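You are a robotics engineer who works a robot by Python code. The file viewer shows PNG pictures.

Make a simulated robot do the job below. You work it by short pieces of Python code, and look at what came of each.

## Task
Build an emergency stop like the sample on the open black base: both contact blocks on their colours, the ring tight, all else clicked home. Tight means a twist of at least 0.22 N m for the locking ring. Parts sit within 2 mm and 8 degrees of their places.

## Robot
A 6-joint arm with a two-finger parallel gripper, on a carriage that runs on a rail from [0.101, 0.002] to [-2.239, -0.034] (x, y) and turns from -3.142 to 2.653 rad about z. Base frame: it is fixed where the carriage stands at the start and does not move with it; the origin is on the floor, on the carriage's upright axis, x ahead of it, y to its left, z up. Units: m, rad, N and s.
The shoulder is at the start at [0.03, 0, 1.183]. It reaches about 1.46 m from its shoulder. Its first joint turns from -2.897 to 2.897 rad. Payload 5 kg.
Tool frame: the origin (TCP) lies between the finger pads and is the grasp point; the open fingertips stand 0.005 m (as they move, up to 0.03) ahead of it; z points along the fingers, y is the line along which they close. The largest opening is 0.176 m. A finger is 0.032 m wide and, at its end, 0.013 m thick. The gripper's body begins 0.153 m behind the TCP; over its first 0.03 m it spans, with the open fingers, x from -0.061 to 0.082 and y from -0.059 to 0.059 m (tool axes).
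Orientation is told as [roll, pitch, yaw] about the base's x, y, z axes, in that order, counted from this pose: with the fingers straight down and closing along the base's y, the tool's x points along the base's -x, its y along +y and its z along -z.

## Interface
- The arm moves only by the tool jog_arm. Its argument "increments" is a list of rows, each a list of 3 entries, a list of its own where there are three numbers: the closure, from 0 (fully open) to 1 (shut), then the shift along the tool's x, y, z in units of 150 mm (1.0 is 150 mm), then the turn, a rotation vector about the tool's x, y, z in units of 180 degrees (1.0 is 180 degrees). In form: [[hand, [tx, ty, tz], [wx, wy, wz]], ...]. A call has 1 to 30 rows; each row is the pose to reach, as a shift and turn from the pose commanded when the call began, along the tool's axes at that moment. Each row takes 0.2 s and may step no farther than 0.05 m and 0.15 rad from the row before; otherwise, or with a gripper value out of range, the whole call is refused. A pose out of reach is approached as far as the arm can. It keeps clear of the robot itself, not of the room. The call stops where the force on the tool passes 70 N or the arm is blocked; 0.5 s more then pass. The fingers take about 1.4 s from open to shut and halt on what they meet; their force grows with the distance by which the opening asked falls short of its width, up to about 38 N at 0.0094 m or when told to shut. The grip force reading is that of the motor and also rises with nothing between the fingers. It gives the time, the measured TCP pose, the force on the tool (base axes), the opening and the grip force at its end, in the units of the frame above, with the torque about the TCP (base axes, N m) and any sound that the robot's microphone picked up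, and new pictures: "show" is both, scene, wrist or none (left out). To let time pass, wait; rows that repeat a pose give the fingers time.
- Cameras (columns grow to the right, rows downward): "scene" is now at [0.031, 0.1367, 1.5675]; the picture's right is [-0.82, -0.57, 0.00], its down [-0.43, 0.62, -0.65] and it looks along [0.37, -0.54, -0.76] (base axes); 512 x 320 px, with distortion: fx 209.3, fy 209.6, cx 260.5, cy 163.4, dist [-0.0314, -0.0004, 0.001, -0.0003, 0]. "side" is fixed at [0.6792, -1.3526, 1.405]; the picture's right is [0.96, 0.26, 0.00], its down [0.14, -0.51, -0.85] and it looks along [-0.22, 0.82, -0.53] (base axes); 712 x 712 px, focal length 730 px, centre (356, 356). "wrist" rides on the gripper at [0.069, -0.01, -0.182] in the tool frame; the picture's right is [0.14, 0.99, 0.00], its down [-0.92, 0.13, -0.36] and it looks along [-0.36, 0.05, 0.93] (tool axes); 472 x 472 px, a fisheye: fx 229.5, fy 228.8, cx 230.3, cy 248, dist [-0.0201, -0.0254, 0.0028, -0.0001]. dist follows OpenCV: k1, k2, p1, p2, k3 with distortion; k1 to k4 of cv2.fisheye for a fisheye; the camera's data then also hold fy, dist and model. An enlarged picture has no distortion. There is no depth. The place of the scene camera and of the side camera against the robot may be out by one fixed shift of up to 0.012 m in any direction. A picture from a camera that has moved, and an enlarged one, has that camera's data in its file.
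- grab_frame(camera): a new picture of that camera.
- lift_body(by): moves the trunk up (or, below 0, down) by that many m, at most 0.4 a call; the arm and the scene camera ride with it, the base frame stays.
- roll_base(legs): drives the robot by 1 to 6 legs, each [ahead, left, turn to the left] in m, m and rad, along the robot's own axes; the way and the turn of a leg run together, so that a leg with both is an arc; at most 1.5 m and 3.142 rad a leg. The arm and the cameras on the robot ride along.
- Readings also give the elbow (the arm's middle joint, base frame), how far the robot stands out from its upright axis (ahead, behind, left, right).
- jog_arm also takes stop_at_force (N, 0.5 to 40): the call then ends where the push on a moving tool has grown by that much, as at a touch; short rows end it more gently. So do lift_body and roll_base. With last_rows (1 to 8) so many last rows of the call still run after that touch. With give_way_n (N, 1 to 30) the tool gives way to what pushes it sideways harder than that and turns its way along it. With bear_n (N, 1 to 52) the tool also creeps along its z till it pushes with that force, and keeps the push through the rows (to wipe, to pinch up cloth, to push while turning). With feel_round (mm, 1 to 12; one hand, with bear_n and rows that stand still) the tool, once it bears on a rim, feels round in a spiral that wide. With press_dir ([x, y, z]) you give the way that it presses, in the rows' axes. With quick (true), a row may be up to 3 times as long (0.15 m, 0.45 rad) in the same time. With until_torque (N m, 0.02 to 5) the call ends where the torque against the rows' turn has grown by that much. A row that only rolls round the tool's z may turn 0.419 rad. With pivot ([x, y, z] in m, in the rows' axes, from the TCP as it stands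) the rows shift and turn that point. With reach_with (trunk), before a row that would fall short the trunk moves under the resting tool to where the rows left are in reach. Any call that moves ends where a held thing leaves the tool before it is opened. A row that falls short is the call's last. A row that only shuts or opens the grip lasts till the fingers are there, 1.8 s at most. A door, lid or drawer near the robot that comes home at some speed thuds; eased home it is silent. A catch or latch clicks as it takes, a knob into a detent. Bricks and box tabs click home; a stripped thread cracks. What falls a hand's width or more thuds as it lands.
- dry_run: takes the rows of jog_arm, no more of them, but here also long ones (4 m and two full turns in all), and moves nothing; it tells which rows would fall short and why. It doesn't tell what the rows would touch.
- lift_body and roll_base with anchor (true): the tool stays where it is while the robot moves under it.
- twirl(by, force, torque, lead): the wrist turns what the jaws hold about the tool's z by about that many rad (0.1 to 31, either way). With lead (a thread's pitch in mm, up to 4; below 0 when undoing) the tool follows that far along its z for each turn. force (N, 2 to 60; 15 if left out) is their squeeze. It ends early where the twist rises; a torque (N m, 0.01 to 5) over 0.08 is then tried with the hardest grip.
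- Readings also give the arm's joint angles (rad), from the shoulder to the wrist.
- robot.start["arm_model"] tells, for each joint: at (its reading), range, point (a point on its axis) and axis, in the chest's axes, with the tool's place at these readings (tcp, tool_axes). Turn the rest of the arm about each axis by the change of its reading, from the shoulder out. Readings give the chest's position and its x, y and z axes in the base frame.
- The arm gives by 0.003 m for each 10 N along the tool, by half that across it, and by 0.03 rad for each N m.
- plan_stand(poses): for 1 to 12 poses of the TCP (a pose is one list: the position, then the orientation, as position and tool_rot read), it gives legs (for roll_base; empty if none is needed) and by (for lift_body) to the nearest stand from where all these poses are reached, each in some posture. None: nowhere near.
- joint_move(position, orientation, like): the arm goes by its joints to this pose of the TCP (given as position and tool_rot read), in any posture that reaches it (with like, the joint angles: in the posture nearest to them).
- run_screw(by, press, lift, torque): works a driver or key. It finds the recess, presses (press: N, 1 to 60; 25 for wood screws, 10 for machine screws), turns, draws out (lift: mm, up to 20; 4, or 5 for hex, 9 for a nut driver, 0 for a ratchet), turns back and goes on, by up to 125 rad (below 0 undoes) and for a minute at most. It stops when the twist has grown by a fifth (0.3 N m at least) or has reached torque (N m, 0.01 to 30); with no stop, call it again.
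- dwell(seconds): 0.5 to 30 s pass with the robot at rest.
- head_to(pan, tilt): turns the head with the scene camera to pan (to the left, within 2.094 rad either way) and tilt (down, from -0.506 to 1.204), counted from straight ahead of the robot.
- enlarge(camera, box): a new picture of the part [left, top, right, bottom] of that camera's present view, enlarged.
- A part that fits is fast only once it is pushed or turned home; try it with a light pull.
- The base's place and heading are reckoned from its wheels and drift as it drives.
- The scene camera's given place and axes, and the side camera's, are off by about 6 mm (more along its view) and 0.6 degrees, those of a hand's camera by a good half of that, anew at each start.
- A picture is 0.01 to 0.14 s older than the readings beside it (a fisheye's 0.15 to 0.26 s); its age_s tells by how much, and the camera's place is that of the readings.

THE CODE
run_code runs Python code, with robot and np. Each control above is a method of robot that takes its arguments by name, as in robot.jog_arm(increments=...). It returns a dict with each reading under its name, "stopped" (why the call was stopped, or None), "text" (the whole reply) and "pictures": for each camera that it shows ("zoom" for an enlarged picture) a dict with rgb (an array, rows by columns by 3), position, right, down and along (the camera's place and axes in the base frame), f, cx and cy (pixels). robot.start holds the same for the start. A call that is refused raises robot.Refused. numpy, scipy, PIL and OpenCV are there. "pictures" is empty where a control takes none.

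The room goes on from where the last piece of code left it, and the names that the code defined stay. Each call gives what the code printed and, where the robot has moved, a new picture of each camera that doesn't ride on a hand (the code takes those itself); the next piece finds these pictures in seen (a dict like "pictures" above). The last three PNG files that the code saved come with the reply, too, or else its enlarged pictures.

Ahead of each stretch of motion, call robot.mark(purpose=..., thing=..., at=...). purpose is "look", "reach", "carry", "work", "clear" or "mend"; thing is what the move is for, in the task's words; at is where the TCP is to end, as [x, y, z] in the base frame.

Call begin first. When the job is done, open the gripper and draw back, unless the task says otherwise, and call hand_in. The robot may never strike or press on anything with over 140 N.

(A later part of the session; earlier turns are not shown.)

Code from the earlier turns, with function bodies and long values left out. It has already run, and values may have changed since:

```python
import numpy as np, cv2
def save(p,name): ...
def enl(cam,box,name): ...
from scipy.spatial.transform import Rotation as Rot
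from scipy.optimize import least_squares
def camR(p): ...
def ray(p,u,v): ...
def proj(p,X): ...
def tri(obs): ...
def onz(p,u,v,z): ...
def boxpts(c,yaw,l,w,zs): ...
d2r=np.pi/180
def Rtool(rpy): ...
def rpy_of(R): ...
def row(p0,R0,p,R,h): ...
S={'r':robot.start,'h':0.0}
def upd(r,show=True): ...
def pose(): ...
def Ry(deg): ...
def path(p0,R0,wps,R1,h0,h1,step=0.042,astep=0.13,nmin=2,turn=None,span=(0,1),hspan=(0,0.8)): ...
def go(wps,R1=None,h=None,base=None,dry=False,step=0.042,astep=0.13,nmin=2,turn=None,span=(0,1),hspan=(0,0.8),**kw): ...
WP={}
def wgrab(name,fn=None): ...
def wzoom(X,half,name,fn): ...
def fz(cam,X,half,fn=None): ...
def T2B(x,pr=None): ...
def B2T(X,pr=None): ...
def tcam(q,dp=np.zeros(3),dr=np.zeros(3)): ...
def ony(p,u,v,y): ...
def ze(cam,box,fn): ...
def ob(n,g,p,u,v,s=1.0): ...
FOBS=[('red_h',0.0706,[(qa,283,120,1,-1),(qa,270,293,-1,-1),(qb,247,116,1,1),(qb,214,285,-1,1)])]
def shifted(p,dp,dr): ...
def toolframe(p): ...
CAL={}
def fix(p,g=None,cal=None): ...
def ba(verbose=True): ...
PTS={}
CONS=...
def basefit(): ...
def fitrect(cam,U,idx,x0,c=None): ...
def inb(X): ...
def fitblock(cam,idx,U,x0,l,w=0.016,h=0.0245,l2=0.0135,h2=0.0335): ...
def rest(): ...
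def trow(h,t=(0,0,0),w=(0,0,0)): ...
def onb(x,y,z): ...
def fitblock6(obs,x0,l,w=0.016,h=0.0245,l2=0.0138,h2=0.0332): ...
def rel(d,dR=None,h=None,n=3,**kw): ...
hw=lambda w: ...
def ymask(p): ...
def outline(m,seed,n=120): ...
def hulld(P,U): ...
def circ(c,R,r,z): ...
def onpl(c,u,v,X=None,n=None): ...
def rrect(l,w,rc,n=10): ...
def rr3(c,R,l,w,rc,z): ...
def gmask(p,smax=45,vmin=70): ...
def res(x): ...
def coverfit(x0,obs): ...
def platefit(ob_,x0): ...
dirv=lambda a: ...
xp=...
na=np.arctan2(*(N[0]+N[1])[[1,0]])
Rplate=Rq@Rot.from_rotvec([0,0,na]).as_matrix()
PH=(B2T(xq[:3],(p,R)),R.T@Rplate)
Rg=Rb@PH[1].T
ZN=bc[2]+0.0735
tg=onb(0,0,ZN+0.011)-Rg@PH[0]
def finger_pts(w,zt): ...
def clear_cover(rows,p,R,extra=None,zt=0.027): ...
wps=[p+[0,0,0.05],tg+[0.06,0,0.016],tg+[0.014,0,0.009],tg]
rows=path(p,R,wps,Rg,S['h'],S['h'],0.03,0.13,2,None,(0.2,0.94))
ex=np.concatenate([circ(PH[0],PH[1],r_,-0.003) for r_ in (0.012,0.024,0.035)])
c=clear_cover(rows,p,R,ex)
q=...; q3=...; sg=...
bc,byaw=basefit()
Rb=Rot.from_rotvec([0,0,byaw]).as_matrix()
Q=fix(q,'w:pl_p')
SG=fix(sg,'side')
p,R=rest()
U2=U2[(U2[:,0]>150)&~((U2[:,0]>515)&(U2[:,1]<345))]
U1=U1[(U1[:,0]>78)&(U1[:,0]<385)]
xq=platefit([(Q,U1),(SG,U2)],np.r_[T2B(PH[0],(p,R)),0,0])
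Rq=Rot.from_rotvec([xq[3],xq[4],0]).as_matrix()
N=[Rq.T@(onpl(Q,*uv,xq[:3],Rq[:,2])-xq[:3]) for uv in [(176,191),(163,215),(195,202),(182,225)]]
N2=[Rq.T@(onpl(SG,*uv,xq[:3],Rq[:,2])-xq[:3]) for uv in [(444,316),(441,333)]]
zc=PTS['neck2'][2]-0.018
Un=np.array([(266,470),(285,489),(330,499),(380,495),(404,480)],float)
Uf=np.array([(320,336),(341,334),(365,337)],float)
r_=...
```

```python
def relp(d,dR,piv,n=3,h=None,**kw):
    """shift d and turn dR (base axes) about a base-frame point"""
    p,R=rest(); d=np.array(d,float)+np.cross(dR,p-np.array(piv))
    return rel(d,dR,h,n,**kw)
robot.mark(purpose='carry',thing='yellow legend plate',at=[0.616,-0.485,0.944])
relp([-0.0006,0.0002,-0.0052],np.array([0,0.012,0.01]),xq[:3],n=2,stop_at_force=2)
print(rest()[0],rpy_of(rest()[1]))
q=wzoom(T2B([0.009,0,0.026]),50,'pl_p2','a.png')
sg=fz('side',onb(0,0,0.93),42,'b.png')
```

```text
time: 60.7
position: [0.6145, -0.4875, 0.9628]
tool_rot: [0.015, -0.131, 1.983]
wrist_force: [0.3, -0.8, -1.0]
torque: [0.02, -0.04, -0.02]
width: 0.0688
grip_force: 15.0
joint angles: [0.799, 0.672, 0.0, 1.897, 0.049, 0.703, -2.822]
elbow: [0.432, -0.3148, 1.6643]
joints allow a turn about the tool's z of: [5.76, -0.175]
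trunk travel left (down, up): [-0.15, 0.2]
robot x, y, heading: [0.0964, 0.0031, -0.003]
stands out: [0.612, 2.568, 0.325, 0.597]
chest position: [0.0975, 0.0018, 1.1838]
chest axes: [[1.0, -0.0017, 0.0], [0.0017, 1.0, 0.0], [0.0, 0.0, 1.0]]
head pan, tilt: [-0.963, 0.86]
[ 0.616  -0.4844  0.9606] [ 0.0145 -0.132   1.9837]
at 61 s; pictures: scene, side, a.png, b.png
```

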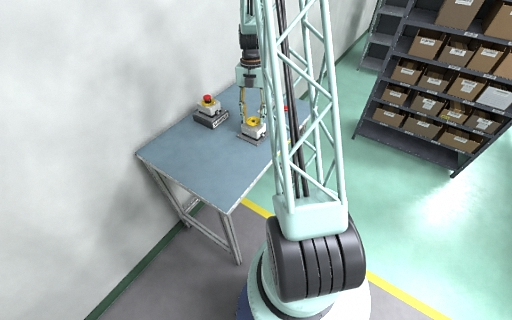

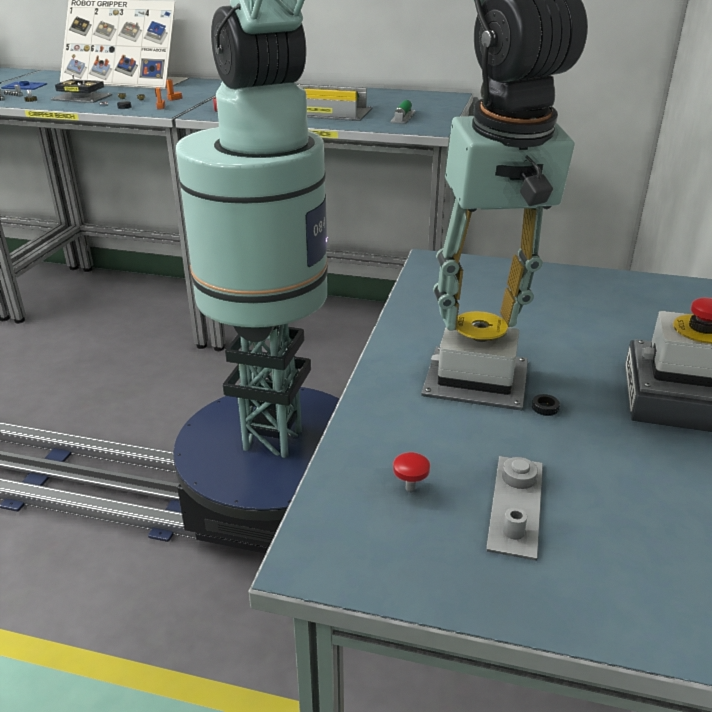

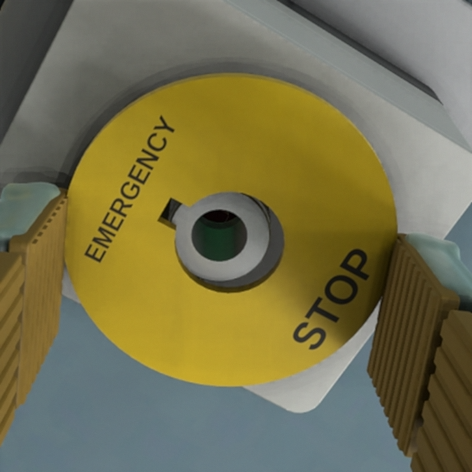

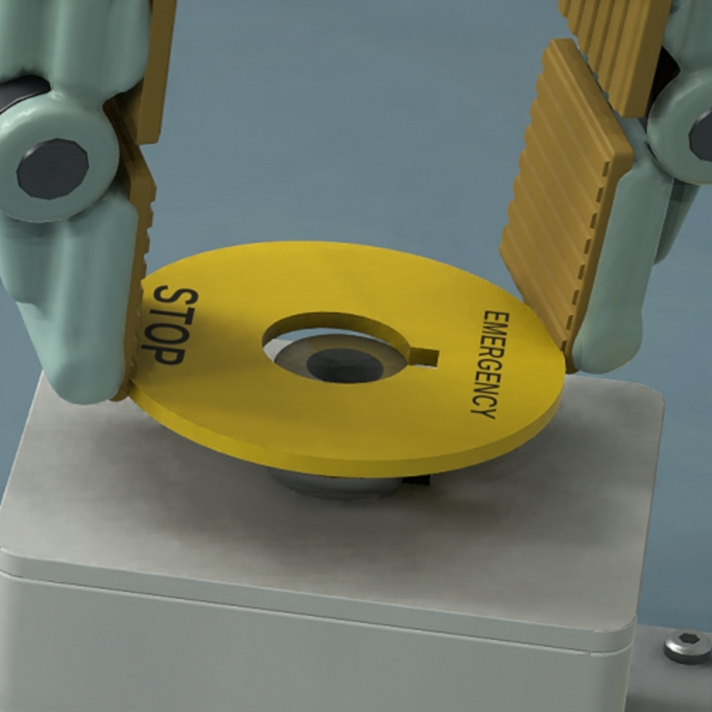

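```python
Q=fix(q); SG=fix(sg,'side'); p,R=rest()
X,e=tri([(Q,220,236),(SG,345,365)]); print('neck',X,e)
Q=shifted(Q,PTS['neck2']-onz(Q,220,236,PTS['neck2'][2]),np.zeros(3))
o,d=ray(SG,345,365); m=PTS['neck2']-o; SG=shifted(SG,m-d*(m@d),np.zeros(3)); print(m-d*(m@d))
U2=outline(ymask(sg),(220,420)); U2=U2[(U2[:,0]>150)&~((U2[:,0]>505)&(U2[:,1]<380))]
U1=outline(ymask(q),(300,150)); U1=U1[(U1[:,0]>72)&(U1[:,0]<380)]
xq=platefit([(Q,U1),(SG,U2)],np.r_[T2B(PH[0],(p,R)),0,0])
print('rel neck',xq[:3]-PTS['neck2'])
Rq=Rot.from_rotvec([xq[3],xq[4],0]).as_matrix()
N=[Rq.T@(onpl(Q,*uv,xq[:3],Rq[:,2])-xq[:3]) for uv in [(171,196),(157,220),(189,207),(175,229)]]; print(N, np.arctan2(*(N[0]+N[1])[[1,0]])/d2r)
```

```text
neck [ 0.6189 -0.4893  0.9338] [0.001, 0.001]
[0.0005 0.0001 0.    ]
[ 0.617  -0.4906  0.9377 -0.0066  0.0089] 0.7530070490052125
rel neck [-0.0016 -0.0005  0.0031]
[array([ 0.0155, -0.0029, -0.    ]), array([ 0.0153,  0.0032, -0.    ]), array([ 0.0112, -0.0027, -0.    ]), array([0.0111, 0.003 , 0.    ])] 0.7331001984821625
at 61 s; pictures: none, as the robot has not moved
```

```python
rel([0.0014,0.0005,0.0],n=1)
print(rest()[0],rpy_of(rest()[1]))
q=wzoom(T2B([0.009,0,0.026]),50,'pl_p3','a.png')
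sg=fz('side',onb(0,0,0.93),42,'b.png')
```

```text
time: 61.2
position: [0.6159, -0.4869, 0.9627]
tool_rot: [0.013, -0.131, 1.983]
wrist_force: [0.6, 0.0, 0.3]
torque: [0.03, 0.06, -0.03]
width: 0.0688
grip_force: 14.7
joint angles: [0.798, 0.672, 0.0, 1.895, 0.052, 0.702, -2.824]
elbow: [0.4314, -0.3133, 1.6633]
joints allow a turn about the tool's z of: [5.76, -0.175]
trunk travel left (down, up): [-0.15, 0.2]
robot x, y, heading: [0.0964, 0.0031, -0.003]
stands out: [0.613, 2.567, 0.325, 0.597]
chest position: [0.0976, 0.0018, 1.1838]
chest axes: [[1.0, -0.0016, -0.0001], [0.0016, 1.0, 0.0], [0.0001, 0.0, 1.0]]
head pan, tilt: [-0.963, 0.86]
[ 0.617  -0.4841  0.9607] [ 0.0104 -0.1312  1.9816]
at 61 s; pictures: scene, side, a.png, b.png
```

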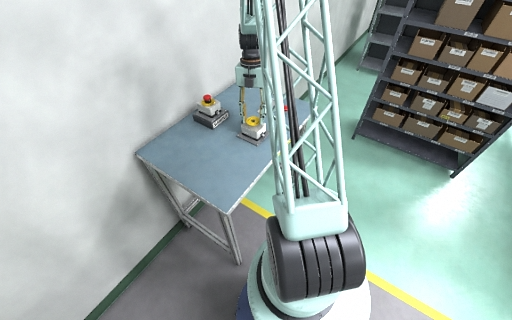

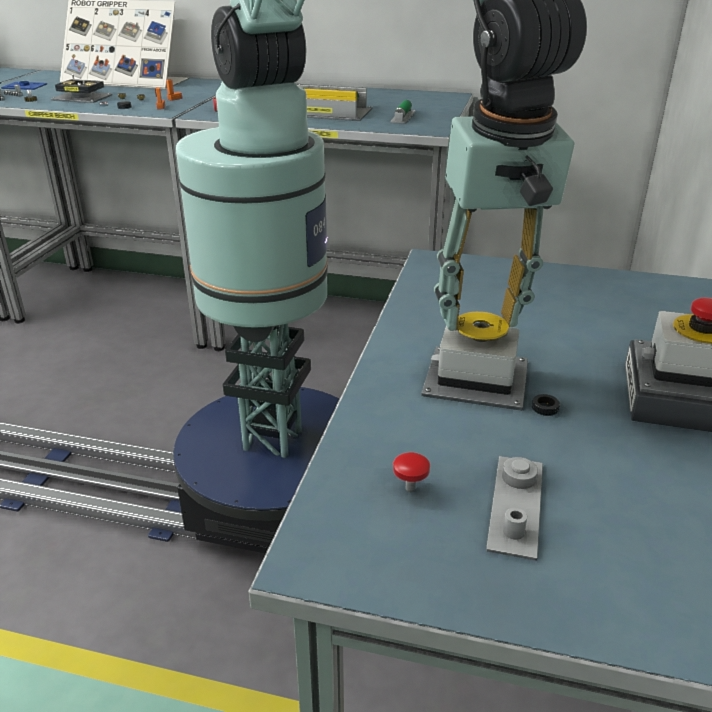

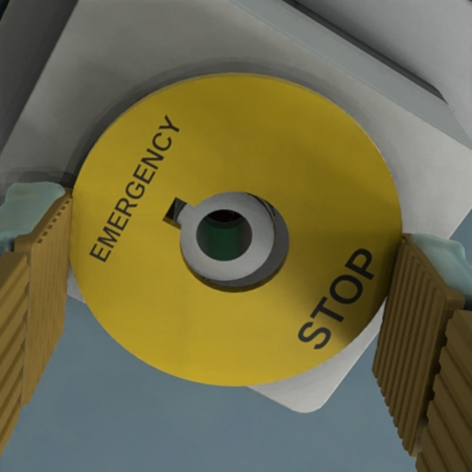

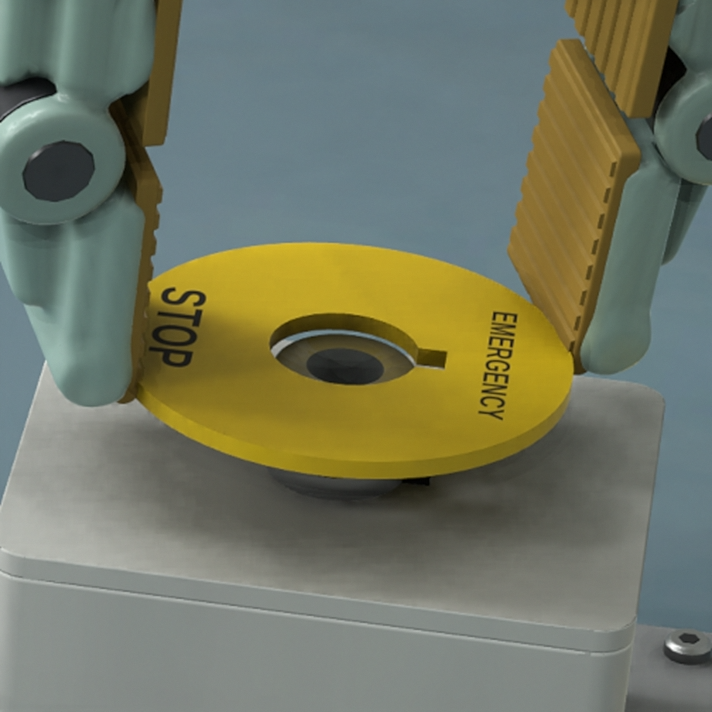

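```python
p,R=rest()
ds=[[0,0,-z] for z in [0.002,0.004,0.006,0.009,0.012]]
r=upd(robot.jog_arm(increments=[trow(S['h'],R.T@d) for d in ds],stop_at_force=2))
print(rest()[0],rpy_of(rest()[1]))
q=wzoom(T2B([0.009,0,0.026]),50,'pl_p4','a.png')
sg=fz('side',onb(0,0,0.93),42,'b.png')
```

```text
time: 62.2
position: [0.6156, -0.487, 0.9621]
tool_rot: [0.014, -0.131, 1.982]
wrist_force: [0.6, -0.8, -0.1]
torque: [0.03, 0.02, 0.02]
width: 0.0688
grip_force: 15.0
joint angles: [0.799, 0.672, 0.0, 1.897, 0.052, 0.7, -2.827]
elbow: [0.4314, -0.3133, 1.6633]
joints allow a turn about the tool's z of: [5.76, -0.175]
trunk travel left (down, up): [-0.15, 0.2]
robot x, y, heading: [0.0964, 0.0031, -0.003]
stands out: [0.612, 2.567, 0.325, 0.597]
chest position: [0.0975, 0.0018, 1.1838]
chest axes: [[1.0, -0.0016, 0.0], [0.0016, 1.0, 0.0], [0.0, 0.0, 1.0]]
head pan, tilt: [-0.963, 0.86]
stopped in row 3: the force on the tool changed by as much as was asked; the commanded pose now lies on the row's line, as far along as the tool got
[ 0.6161 -0.485   0.9601] [ 0.0117 -0.1303  1.9813]
at 62 s; pictures: scene, side, a.png, b.png
```

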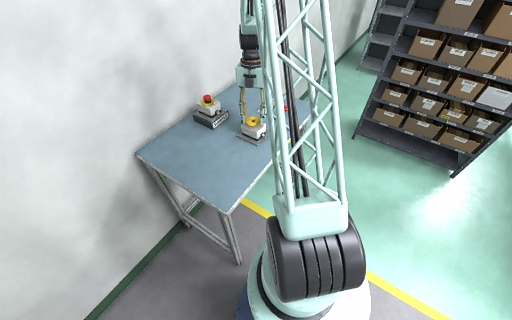

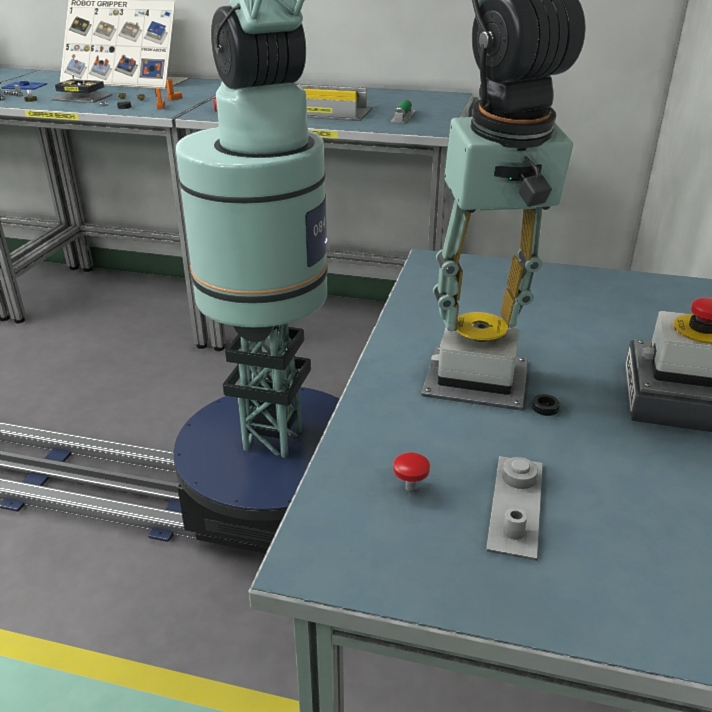

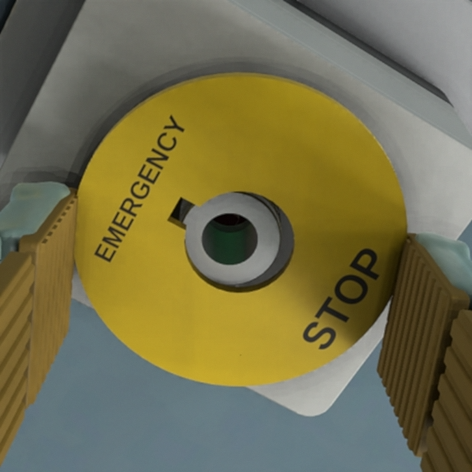

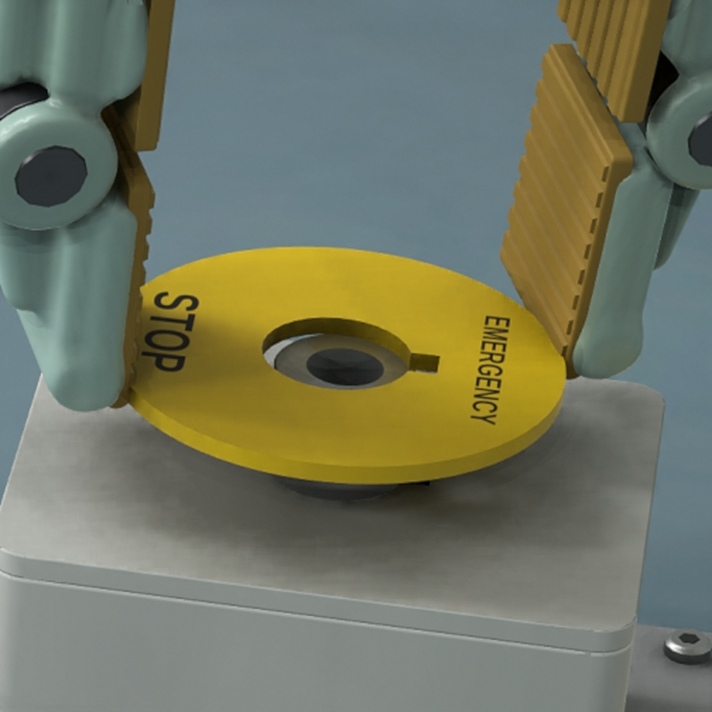

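```python
p,R=rest()
ds=[[0.0014,0.0006,0.0003]]+[[0.0014,0.0006,-z] for z in [0.001,0.003,0.005,0.008,0.011]]
r=upd(robot.jog_arm(increments=[trow(S['h'],R.T@d) for d in ds],stop_at_force=3))
print(rest()[0],rpy_of(rest()[1]))
q=wzoom(T2B([0.009,0,0.026]),50,'pl_p5','a.png')
sg=fz('side',onb(0,0,0.93),42,'b.png')
```

```text
time: 63.5
position: [0.6166, -0.486, 0.9622]
tool_rot: [0.014, -0.131, 1.982]
wrist_force: [-0.8, 1.1, -0.6]
torque: [0.0, -0.02, 0.0]
width: 0.0688
grip_force: 15.0
joint angles: [0.798, 0.672, 0.0, 1.897, 0.052, 0.7, -2.826]
elbow: [0.4314, -0.3133, 1.6633]
joints allow a turn about the tool's z of: [5.76, -0.175]
trunk travel left (down, up): [-0.15, 0.2]
robot x, y, heading: [0.0964, 0.0031, -0.003]
stands out: [0.613, 2.567, 0.325, 0.596]
chest position: [0.0975, 0.0019, 1.1838]
chest axes: [[1.0, -0.0017, 0.0], [0.0017, 1.0, 0.0], [0.0, 0.0, 1.0]]
head pan, tilt: [-0.963, 0.86]
stopped in row 4: the force on the tool changed by as much as was asked; the commanded pose now lies on the row's line, as far along as the tool got
[ 0.6163 -0.4843  0.961 ] [ 0.0127 -0.1284  1.9815]
at 63 s; pictures: scene, side, a.png, b.png
```

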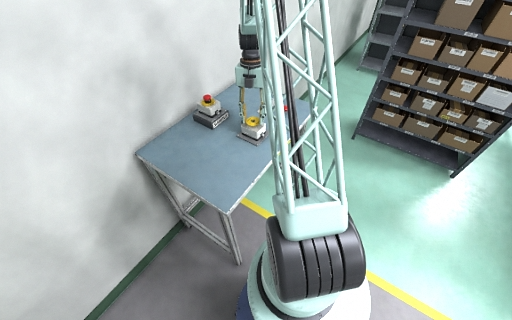

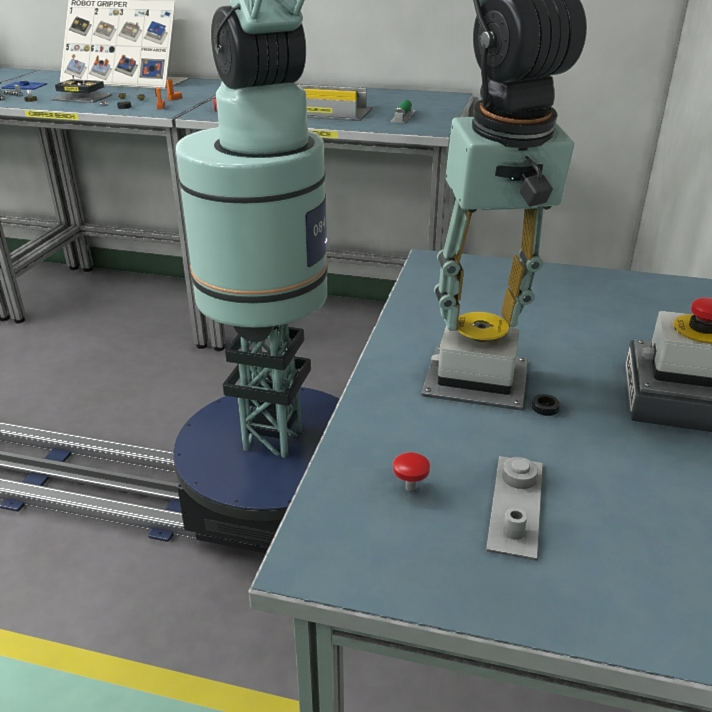

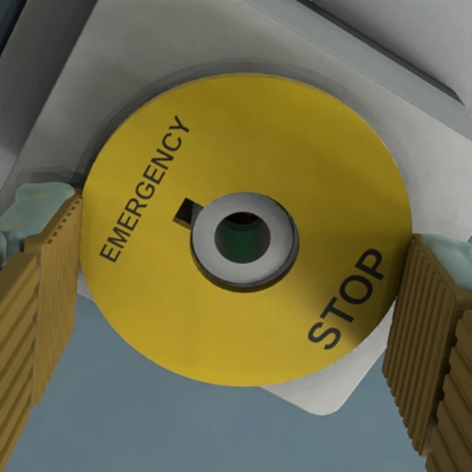

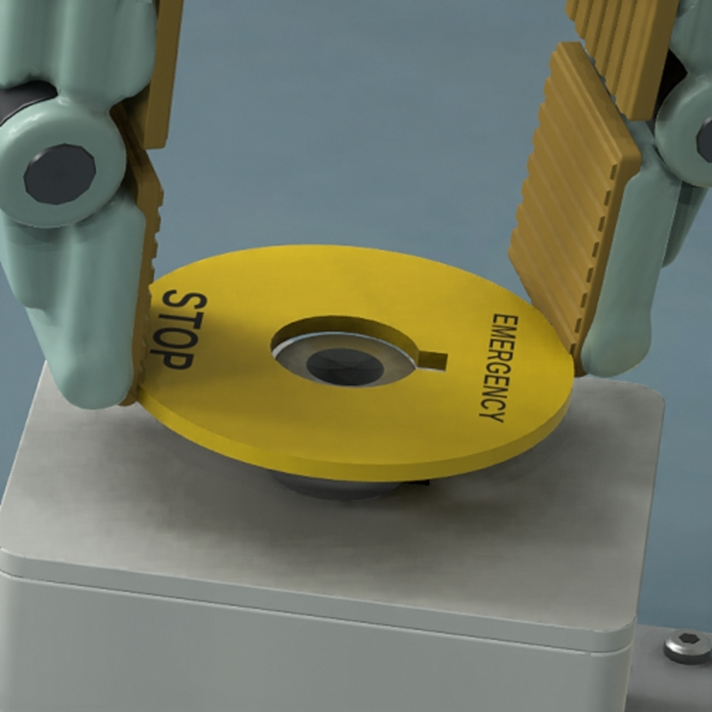

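```python
Q=fix(q); SG=fix(sg,'side'); p,R=rest()
Q=shifted(Q,PTS['neck2']-onz(Q,242,238,PTS['neck2'][2]),np.zeros(3))
o,d=ray(SG,345,365); m=PTS['neck2']-o; SG=shifted(SG,m-d*(m@d),np.zeros(3))
U2=outline(ymask(sg),(220,420)); U2=U2[(U2[:,0]>158)&~((U2[:,0]>505)&(U2[:,1]<380))]
U1=outline(ymask(q),(300,150)); U1=U1[(U1[:,0]>88)&(U1[:,0]<392)]
xq=platefit([(Q,U1),(SG,U2)],np.r_[T2B(PH[0],(p,R)),0,0])
print('rel neck',xq[:3]-PTS['neck2'])
qz=wzoom(PTS['neck2'],18,'pl_z','a.png')
sz=fz('side',PTS['neck2']+[0,-0.007,0],16,'b.png')
```

```text
[ 0.6183 -0.49    0.9369 -0.0046  0.0062] 0.34615569752702413
rel neck [-0.0003  0.      0.0023]
at 63 s; pictures: a.png, b.png
```

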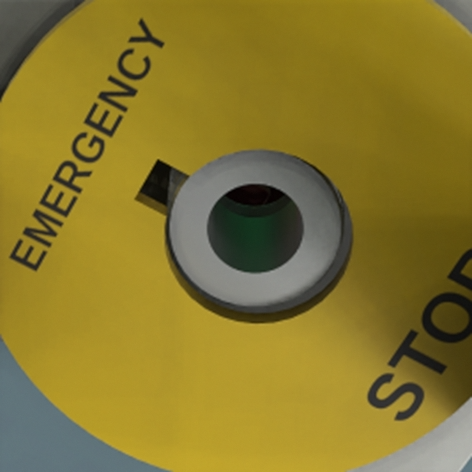

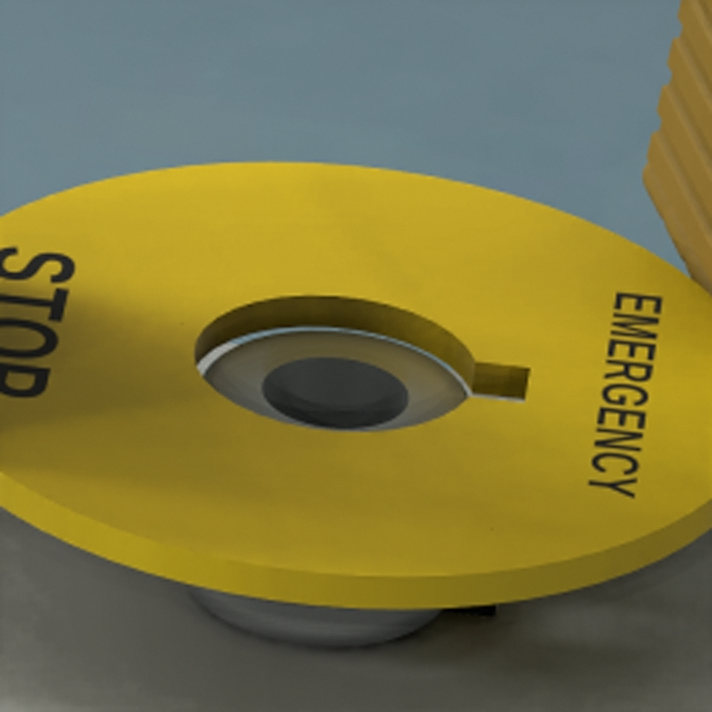

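```python
p,R=rest()
t=R.T@[0.0006,0,0]
robot.mark(purpose='carry',thing='yellow legend plate',at=[0.617,-0.485,0.944])
r=upd(robot.jog_arm(increments=[trow(S['h'],t)]*3,bear_n=4,feel_round=2,press_dir=[float(a) for a in R.T@[0,0,-1]]))
print(rest()[0],rpy_of(rest()[1]))
q=wzoom(T2B([0.009,0,0.026]),50,'pl_p6','a.png')
sg=fz('side',onb(0,0,0.925),42,'b.png')
```

```text
time: 73.5
position: [0.6158, -0.4838, 0.9451]
tool_rot: [-0.001, -0.131, 1.981]
wrist_force: [0.4, 0.8, -0.1]
mean force: [0.09, -0.35, 2.27]
torque: [0.04, -0.01, 0.01]
width: 0.0688
grip_force: 15.5
joint angles: [0.803, 0.691, 0.0, 1.904, 0.075, 0.67, -2.85]
elbow: [0.4377, -0.3217, 1.6533]
joints allow a turn about the tool's z of: [5.76, -0.175]
the tool went since the first touch: [-0.0003, -0.0006, -0.0002]
trunk travel left (down, up): [-0.15, 0.2]
robot x, y, heading: [0.0964, 0.0031, -0.003]
stands out: [0.609, 2.567, 0.325, 0.599]
chest position: [0.0975, 0.0019, 1.1837]
chest axes: [[1.0, -0.0019, -0.0001], [0.0019, 1.0, 0.0], [0.0001, 0.0, 1.0]]
head pan, tilt: [-0.963, 0.86]
stopped in row 3: it sank and bears again, or is held from two sides; the commanded pose is now the measured one
[ 0.6168 -0.4846  0.9444] [-0.003  -0.1313  1.9835]
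at 74 s; pictures: scene, side, a.png, b.png
```

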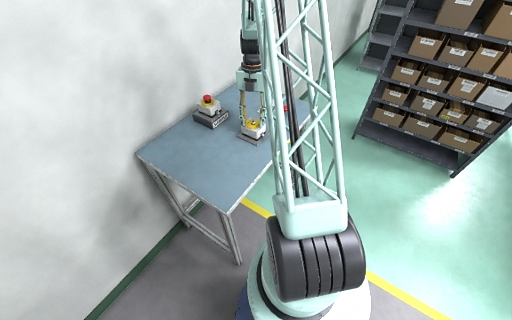

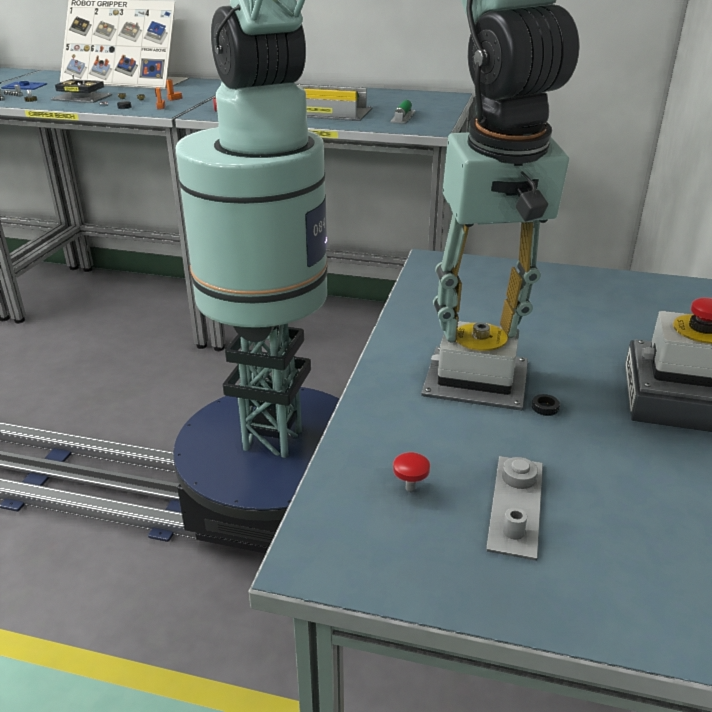

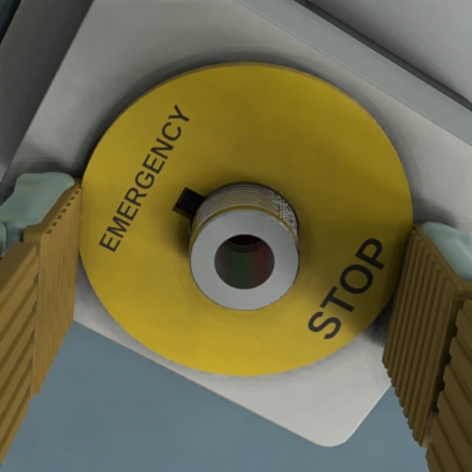

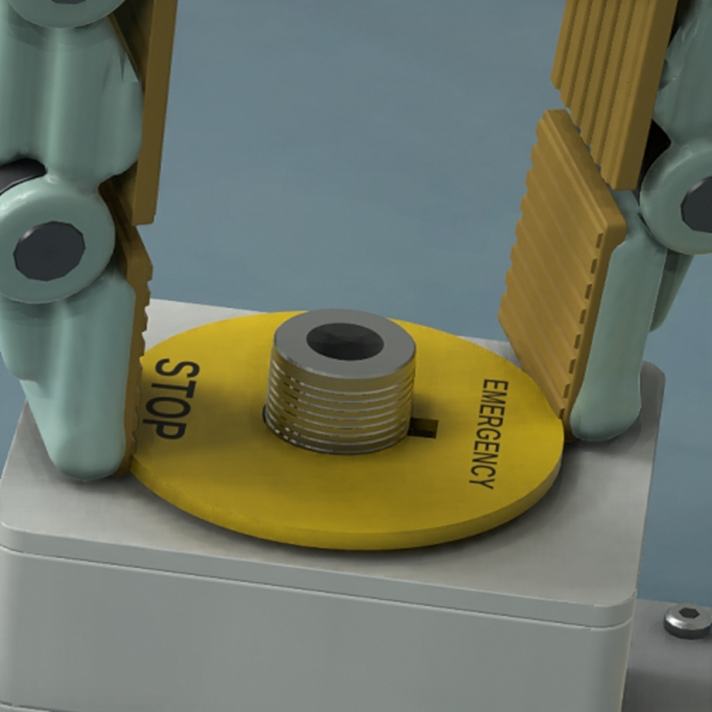

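```python
QR=fix(WP['ring_a'],'w:pl_p'); ZT=bc[2]-0.0075; zr=ZT+0.0105; print(ZT)
Ur=np.array([(210,255),(222,212),(258,191),(300,201),(330,245),(335,280),(320,325),(285,346),(240,325)],float)
r_=least_squares(lambda x:hulld(proj(QR,circ(np.array([x[0],x[1],zr]),np.eye(3),x[2],0)),Ur[2:8]),[0.713,-0.54,0.011],x_scale=0.001); print('ring',r_.x,r_.fun)
Ur=np.array([(163,250),(180,190),(215,157),(255,148),(305,165),(350,215),(367,270),(352,335),(310,376),(260,381),(205,350),(175,305)],float)
r_=least_squares(lambda x:hulld(proj(QR,circ(np.array([x[0],x[1],zr]),np.eye(3),x[2],0)),Ur),[0.713,-0.54,0.016],x_scale=0.001); print('ring',r_.x,r_.fun)
RG=np.r_[r_.x[:2],zr]
robot.mark(purpose='clear',thing='yellow legend plate',at=[0.62,-0.485,0.98])
r=robot.jog_arm(increments=[trow(hw(0.078))]); S['h']=hw(0.078); upd(r,False)
sg=fz('side',onb(0,0,0.925),42,'c.png')
p,R=rest()
tg=np.r_[RG[:2],ZT+0.0275+0.022]; Rg=Ry(8)
wps=[p+[0,0,0.028],p+[0.04,-0.02,0.04],tg+[0,0.002,0.06],tg+[0,0,0.03],tg]
rows=path(p,R,wps,Rg,S['h'],hw(0.05),0.035,0.14,2,None,(0.08,0.72),(0.25,0.75))
print(clear_cover(rows,p,R,zt=0.026))
```

```text
0.8526580754661431
ring [ 0.7132 -0.5377  0.0112] [-1.1112  2.036  -0.5057 -1.0053  0.2916  0.2825]
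ring [ 0.7136 -0.5377  0.0166] [-0.1658  0.5482  1.3016  0.93   -1.1999 -1.6657  0.2698 -0.2616  1.6828
  0.9086 -1.2941 -1.7539]
[2, 8, 17, 26, 30, 27, 24, 24, 25, 24, 23, 24, 31, 31, 31, 31, 28, 25, 25, 24, 21, 21, 21]
at 74 s; pictures: scene, side, c.png
```

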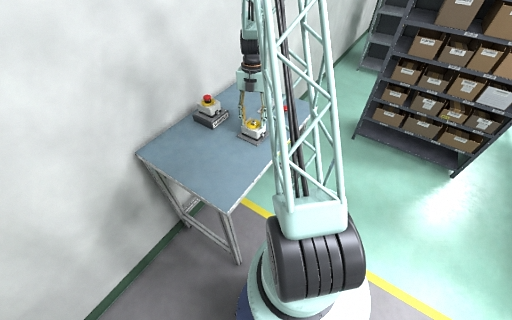

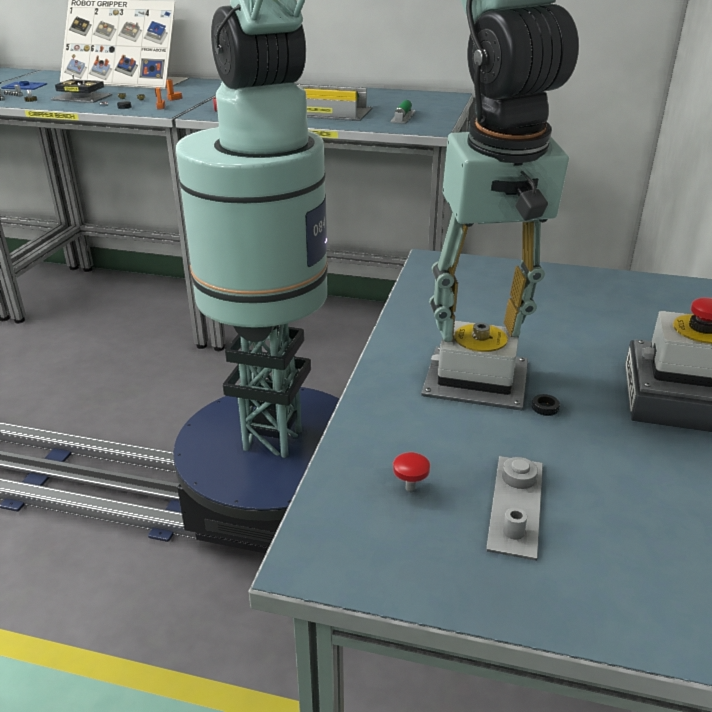

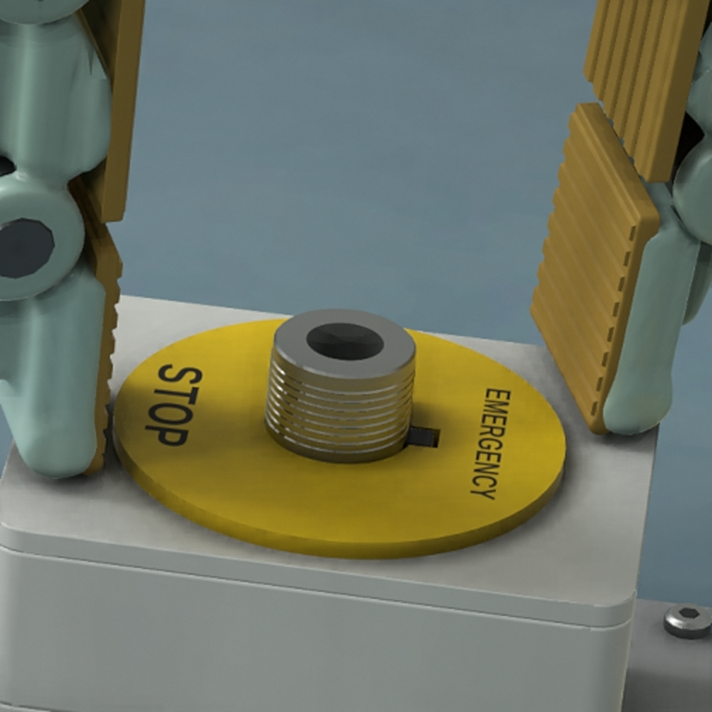

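```python
print([l for l in S['r']['text'].split('\n') if 'heard' in l])
robot.mark(purpose='reach',thing='locking ring',at=[float(RG[0]),float(RG[1]),0.882])
r=upd(robot.jog_arm(increments=rows)); S['h']=hw(0.05)
print(rest()[0],rpy_of(rest()[1]))
q=wzoom(RG,42,'ring_h','a.png')
sg=fz('side',RG+[0,-0.01,0.012],42,'b.png')
q3=wzoom(onb(0.03,-0.03,0.88),75,'ring_h3','c.png')
```

```text
[]
time: 79.4
position: [0.7148, -0.5392, 0.9022]
tool_rot: [0.002, 0.004, 0.136]
wrist_force: [0.3, 1.1, 0.7]
torque: [-0.05, 0.01, -0.01]
width: 0.0501
grip_force: 0.2
joint angles: [0.742, 0.805, 0.0, 1.742, 0.0, 0.599, -0.88]
elbow: [0.4948, -0.3371, 1.6006]
joints allow a turn about the tool's z of: [3.84, -2.094]
trunk travel left (down, up): [-0.15, 0.2]
robot x, y, heading: [0.0964, 0.0031, -0.003]
stands out: [0.692, 2.567, 0.325, 0.612]
chest position: [0.0974, 0.002, 1.1838]
chest axes: [[1.0, -0.0017, 0.0001], [0.0017, 1.0, -0.0001], [-0.0001, 0.0001, 1.0]]
head pan, tilt: [-0.963, 0.86]
[ 0.716  -0.5407  0.9022] [0.0003 0.0042 0.1359]
at 79 s; pictures: scene, side, a.png, b.png, c.png
```

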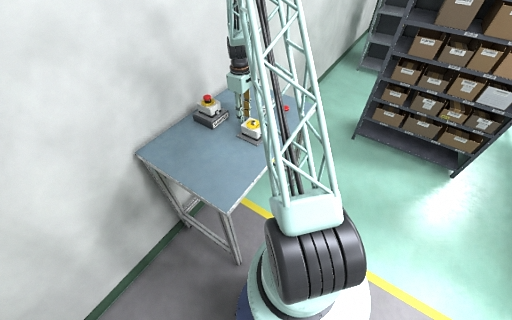

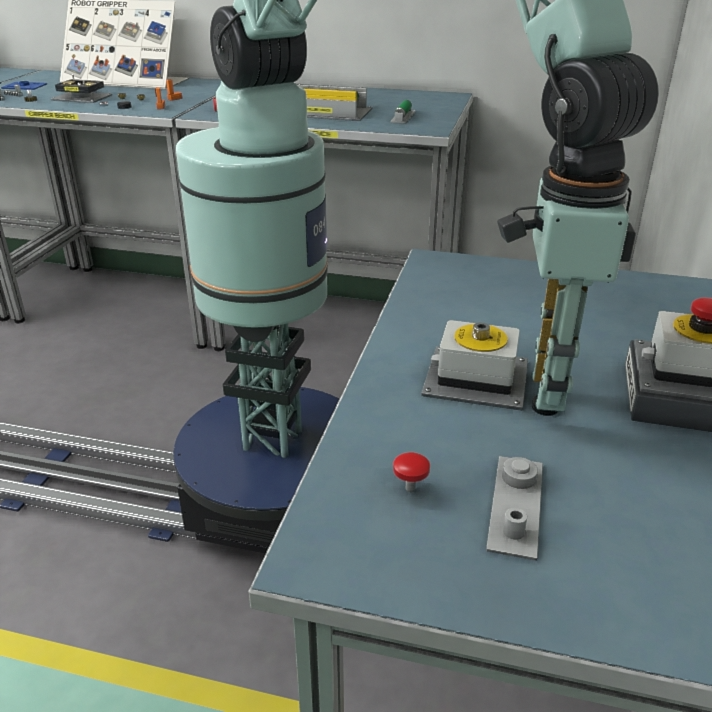

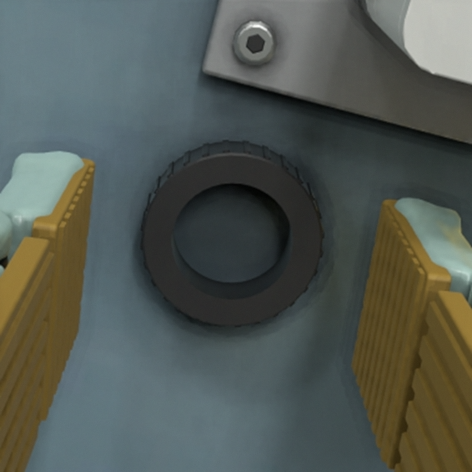

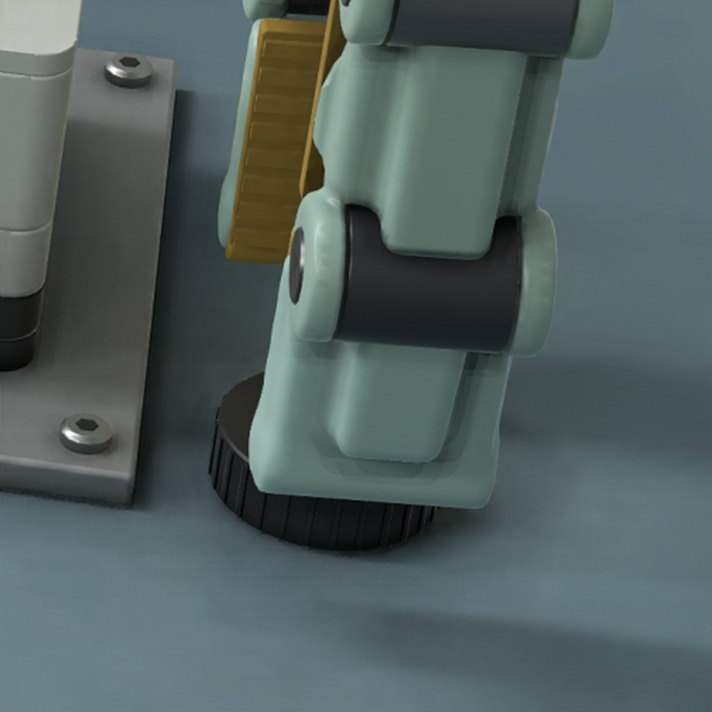

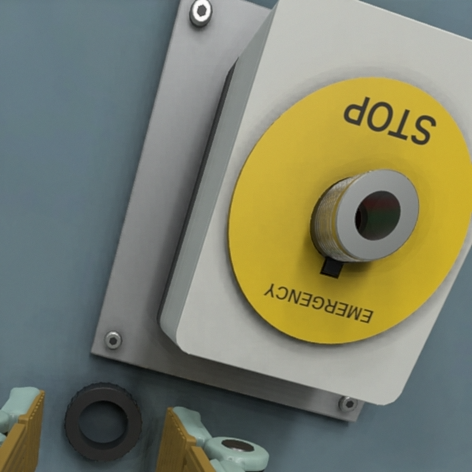

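```python
ob('sc_nr','w:ring_h',q,256,43); ob('sc_nr','w:ring_h',q3,113,340); ob('sc_nl','w:ring_h',q3,201,11,1.5); ob('sc_fr','w:ring_h',q3,349,403,1.5); ob('neck2','w:ring_h',q3,378,215)
FOBS.append(('ring_h',0.0501,[(q,96,163,1,-1),(q,77,335,-1,-1),(q,383,201,1,1),(q,352,371,-1,1)]))
ba()
bc,byaw=basefit(); Rb=Rot.from_rotvec([0,0,byaw]).as_matrix(); ZT=bc[2]-0.0075; zr=ZT+0.0105
p,R=rest()
Ui=np.array([(174,237),(190,200),(232,183),(272,198),(290,240),(272,282),(232,298),(190,282)],float)
r_=least_squares(lambda x:hulld(proj(fix(q,'w:ring_h'),circ(np.array([x[0],x[1],zr]),np.eye(3),x[2],0)),Ui),[0.713,-0.54,0.011],x_scale=0.001); print('ring',r_.x,r_.fun)
RG=np.r_[r_.x[:2],zr]; e=CAL['w:ring_h']; print(B2T(RG,(p+e[:3]+np.cross(e[3:],p-q['position']),R)))
```

```text
side [ 0.0005  0.0059  0.0049 -0.0018  0.0009 -0.0012] sd [0.0014 0.0009 0.0023 0.0013 0.0019 0.0009]
scene [-0.0039  0.0129  0.0016  0.0077 -0.005  -0.0003] sd [0.0035 0.0017 0.0036 0.0023 0.0036 0.0017]
wrist [-0.0017 -0.0025 -0.0019 -0.0024  0.005   0.002 ] sd [0.0004 0.0003 0.0018 0.0015 0.0019 0.001 ]
w:cv_h [ 0.0005 -0.0005 -0.0001 -0.0006 -0.0006  0.0003] sd [0.0003 0.0003 0.0004 0.001  0.001  0.001 ]
w:cv_n2 [-0.0003 -0.0002 -0.0001 -0.0002  0.0004 -0.0001] sd [0.0003 0.0003 0.0004 0.001  0.001  0.001 ]
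w:cv_p [-0.0003  0.0003  0.0004  0.0006  0.0004  0.0002] sd [0.0003 0.0003 0.0004 0.0009 0.0009 0.001 ]
w:gr_h [ 0.0001  0.0002 -0.0003  0.0001 -0.0001  0.0008] sd [0.0003 0.0003 0.0004 0.0009 0.0009 0.001 ]
w:pl_g [-0.0001  0.0002  0.0002  0.0003  0.0001  0.0002] sd [0.0003 0.0003 0.0004 0.0009 0.0009 0.001 ]
w:pl_h [-0.0001 -0.     -0.     -0.0001  0.0002  0.0001] sd [0.0003 0.0003 0.0004 0.0009 0.0009 0.001 ]
w:pl_p [ 0.0003 -0.0001 -0.     -0.0001 -0.0006 -0.0002] sd [0.0003 0.0003 0.0004 0.0009 0.0009 0.001 ]
w:red_g [ 0.0005 -0.0002  0.0003 -0.0003 -0.0008 -0.0001] sd [0.0003 0.0003 0.0004 0.0009 0.0009 0.001 ]
w:red_h [ 0.0003 -0.     -0.0004  0.0003 -0.0001 -0.0006] sd [0.0003 0.0003 0.0003 0.0009 0.0009 0.0008]
w:red_p [ 0.0001 -0.0006  0.0001 -0.0009 -0.0004 -0.0004] sd [0.0003 0.0003 0.0003 0.0009 0.0009 0.0009]
w:ring_h [-0.001   0.001  -0.      0.0012  0.0016 -0.0002] sd [0.0003 0.0003 0.0003 0.0009 0.0009 0.001 ]
fx1 [ 0.6684 -0.8058  0.8543] sd [0.0004 0.0004 0.0018]
fx2 [ 0.666  -0.6551  0.8542] sd [0.0003 0.0004 0.0018]
fx3 [ 0.7161 -0.6541  0.8543] sd [0.0003 0.0004 0.0018]
fx4 [ 0.7187 -0.8046  0.8543] sd [0.0004 0.0004 0.0018]
gs1 [ 0.5239 -0.2636  0.8789] sd [0.0003 0.0004 0.0018]
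gs2 [ 0.5465 -0.2694  0.879 ] sd [0.0003 0.0004 0.0018]
hb_l [ 0.6104 -0.4731  0.92  ] sd [0.0003 0.0004 0.0018]
hb_r [ 0.6244 -0.4728  0.9201] sd [0.0003 0.0004 0.0018]
hs1 [ 0.6019 -0.481   0.9132] sd [0.0002 0.0003 0.0018]
hs2 [ 0.6331 -0.4805  0.9131] sd [0.0002 0.0003 0.0018]
neck [ 0.6226 -0.1513  0.913 ] sd [0.0003 0.0003 0.0018]
neck2 [ 0.6185 -0.4903  0.9335] sd [0.0003 0.0003 0.0019]
post [ 0.6911 -0.6876  0.8725] sd [0.0003 0.0005 0.0018]
rf_fl [ 0.5943 -0.4649  0.87  ] sd [0.0003 0.0004 0.0018]
rf_fr [ 0.6412 -0.4639  0.8701] sd [0.0003 0.0004 0.0018]
rf_il [ 0.5974 -0.4677  0.87  ] sd [0.0003 0.0004 0.0018]
rf_ir [ 0.638  -0.4668  0.8701] sd [0.0003 0.0004 0.0018]
rs1 [ 0.798 -0.878  0.879] sd [0.0004 0.0003 0.0018]
rs2 [ 0.8049 -0.8476  0.879 ] sd [0.0004 0.0003 0.0018]
sc_fl [ 0.5589 -0.4376  0.8593] sd [0.0002 0.0003 0.0018]
sc_fr [ 0.6756 -0.4355  0.8593] sd [0.0002 0.0003 0.0018]
sc_nl [ 0.5607 -0.5456  0.8593] sd [0.0003 0.0003 0.0018]
sc_nr [ 0.6774 -0.5441  0.8594] sd [0.0002 0.0002 0.0018]
tube [ 0.6928 -0.7753  0.8791] sd [0.0003 0.0004 0.0019]
shift,a,ztip [-0.0013  0.0075  0.0026  0.0157  0.024   0.0249  0.0241  0.0254  0.0208
  0.0239  0.0234] [0.0035 0.0032 0.0037 0.0001 0.0019 0.0019 0.002  0.0019 0.0021 0.002
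 0.0019] cost 81.07226088268798 n 172
  big post w:red_h [-2.1591  0.5709]
  big sc_fl w:cv_p [ 2.6282 -0.1896]
ring [ 0.7139 -0.5385  0.0112] [-1.3251  0.2386  0.5643  0.4106 -0.9598 -0.0579  0.5448  0.6506]
[0.0005 0.0011 0.0398]
at 79 s; pictures: none, as the robot has not moved
```

```python
t=np.array([0.0003,0.0009,0.0215])
rows=[trow(hw(0.048),t*[0.7,0.7,0.35]),trow(hw(0.046),t*[1,1,0.75]),trow(hw(0.044),t),trow(hw(0.044),t)]
r=upd(robot.jog_arm(increments=rows)); S['h']=hw(0.044)
print(rest()[0],rpy_of(rest()[1]))
q=wzoom(RG,42,'ring_g','a.png')
sg=fz('side',RG+[0,-0.01,0.005],36,'b.png')
```

```text
time: 80.4
position: [0.7137, -0.5375, 0.8815]
tool_rot: [0.004, 0.004, 0.136]
wrist_force: [-0.2, -0.1, 0.0]
torque: [-0.04, 0.01, -0.01]
width: 0.0438
grip_force: 0.1
joint angles: [0.742, 0.831, 0.0, 1.745, 0.0, 0.571, -0.88]
elbow: [0.5, -0.3444, 1.589]
joints allow a turn about the tool's z of: [3.84, -2.094]
trunk travel left (down, up): [-0.15, 0.2]
robot x, y, heading: [0.0964, 0.0031, -0.003]
stands out: [0.692, 2.567, 0.325, 0.612]
chest position: [0.0976, 0.0018, 1.1838]
chest axes: [[1.0, -0.0017, 0.0], [0.0017, 1.0, 0.0], [0.0, 0.0, 1.0]]
head pan, tilt: [-0.963, 0.86]
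[ 0.7136 -0.5387  0.8811] [0.0053 0.0043 0.1375]
at 80 s; pictures: scene, side, a.png, b.png
```

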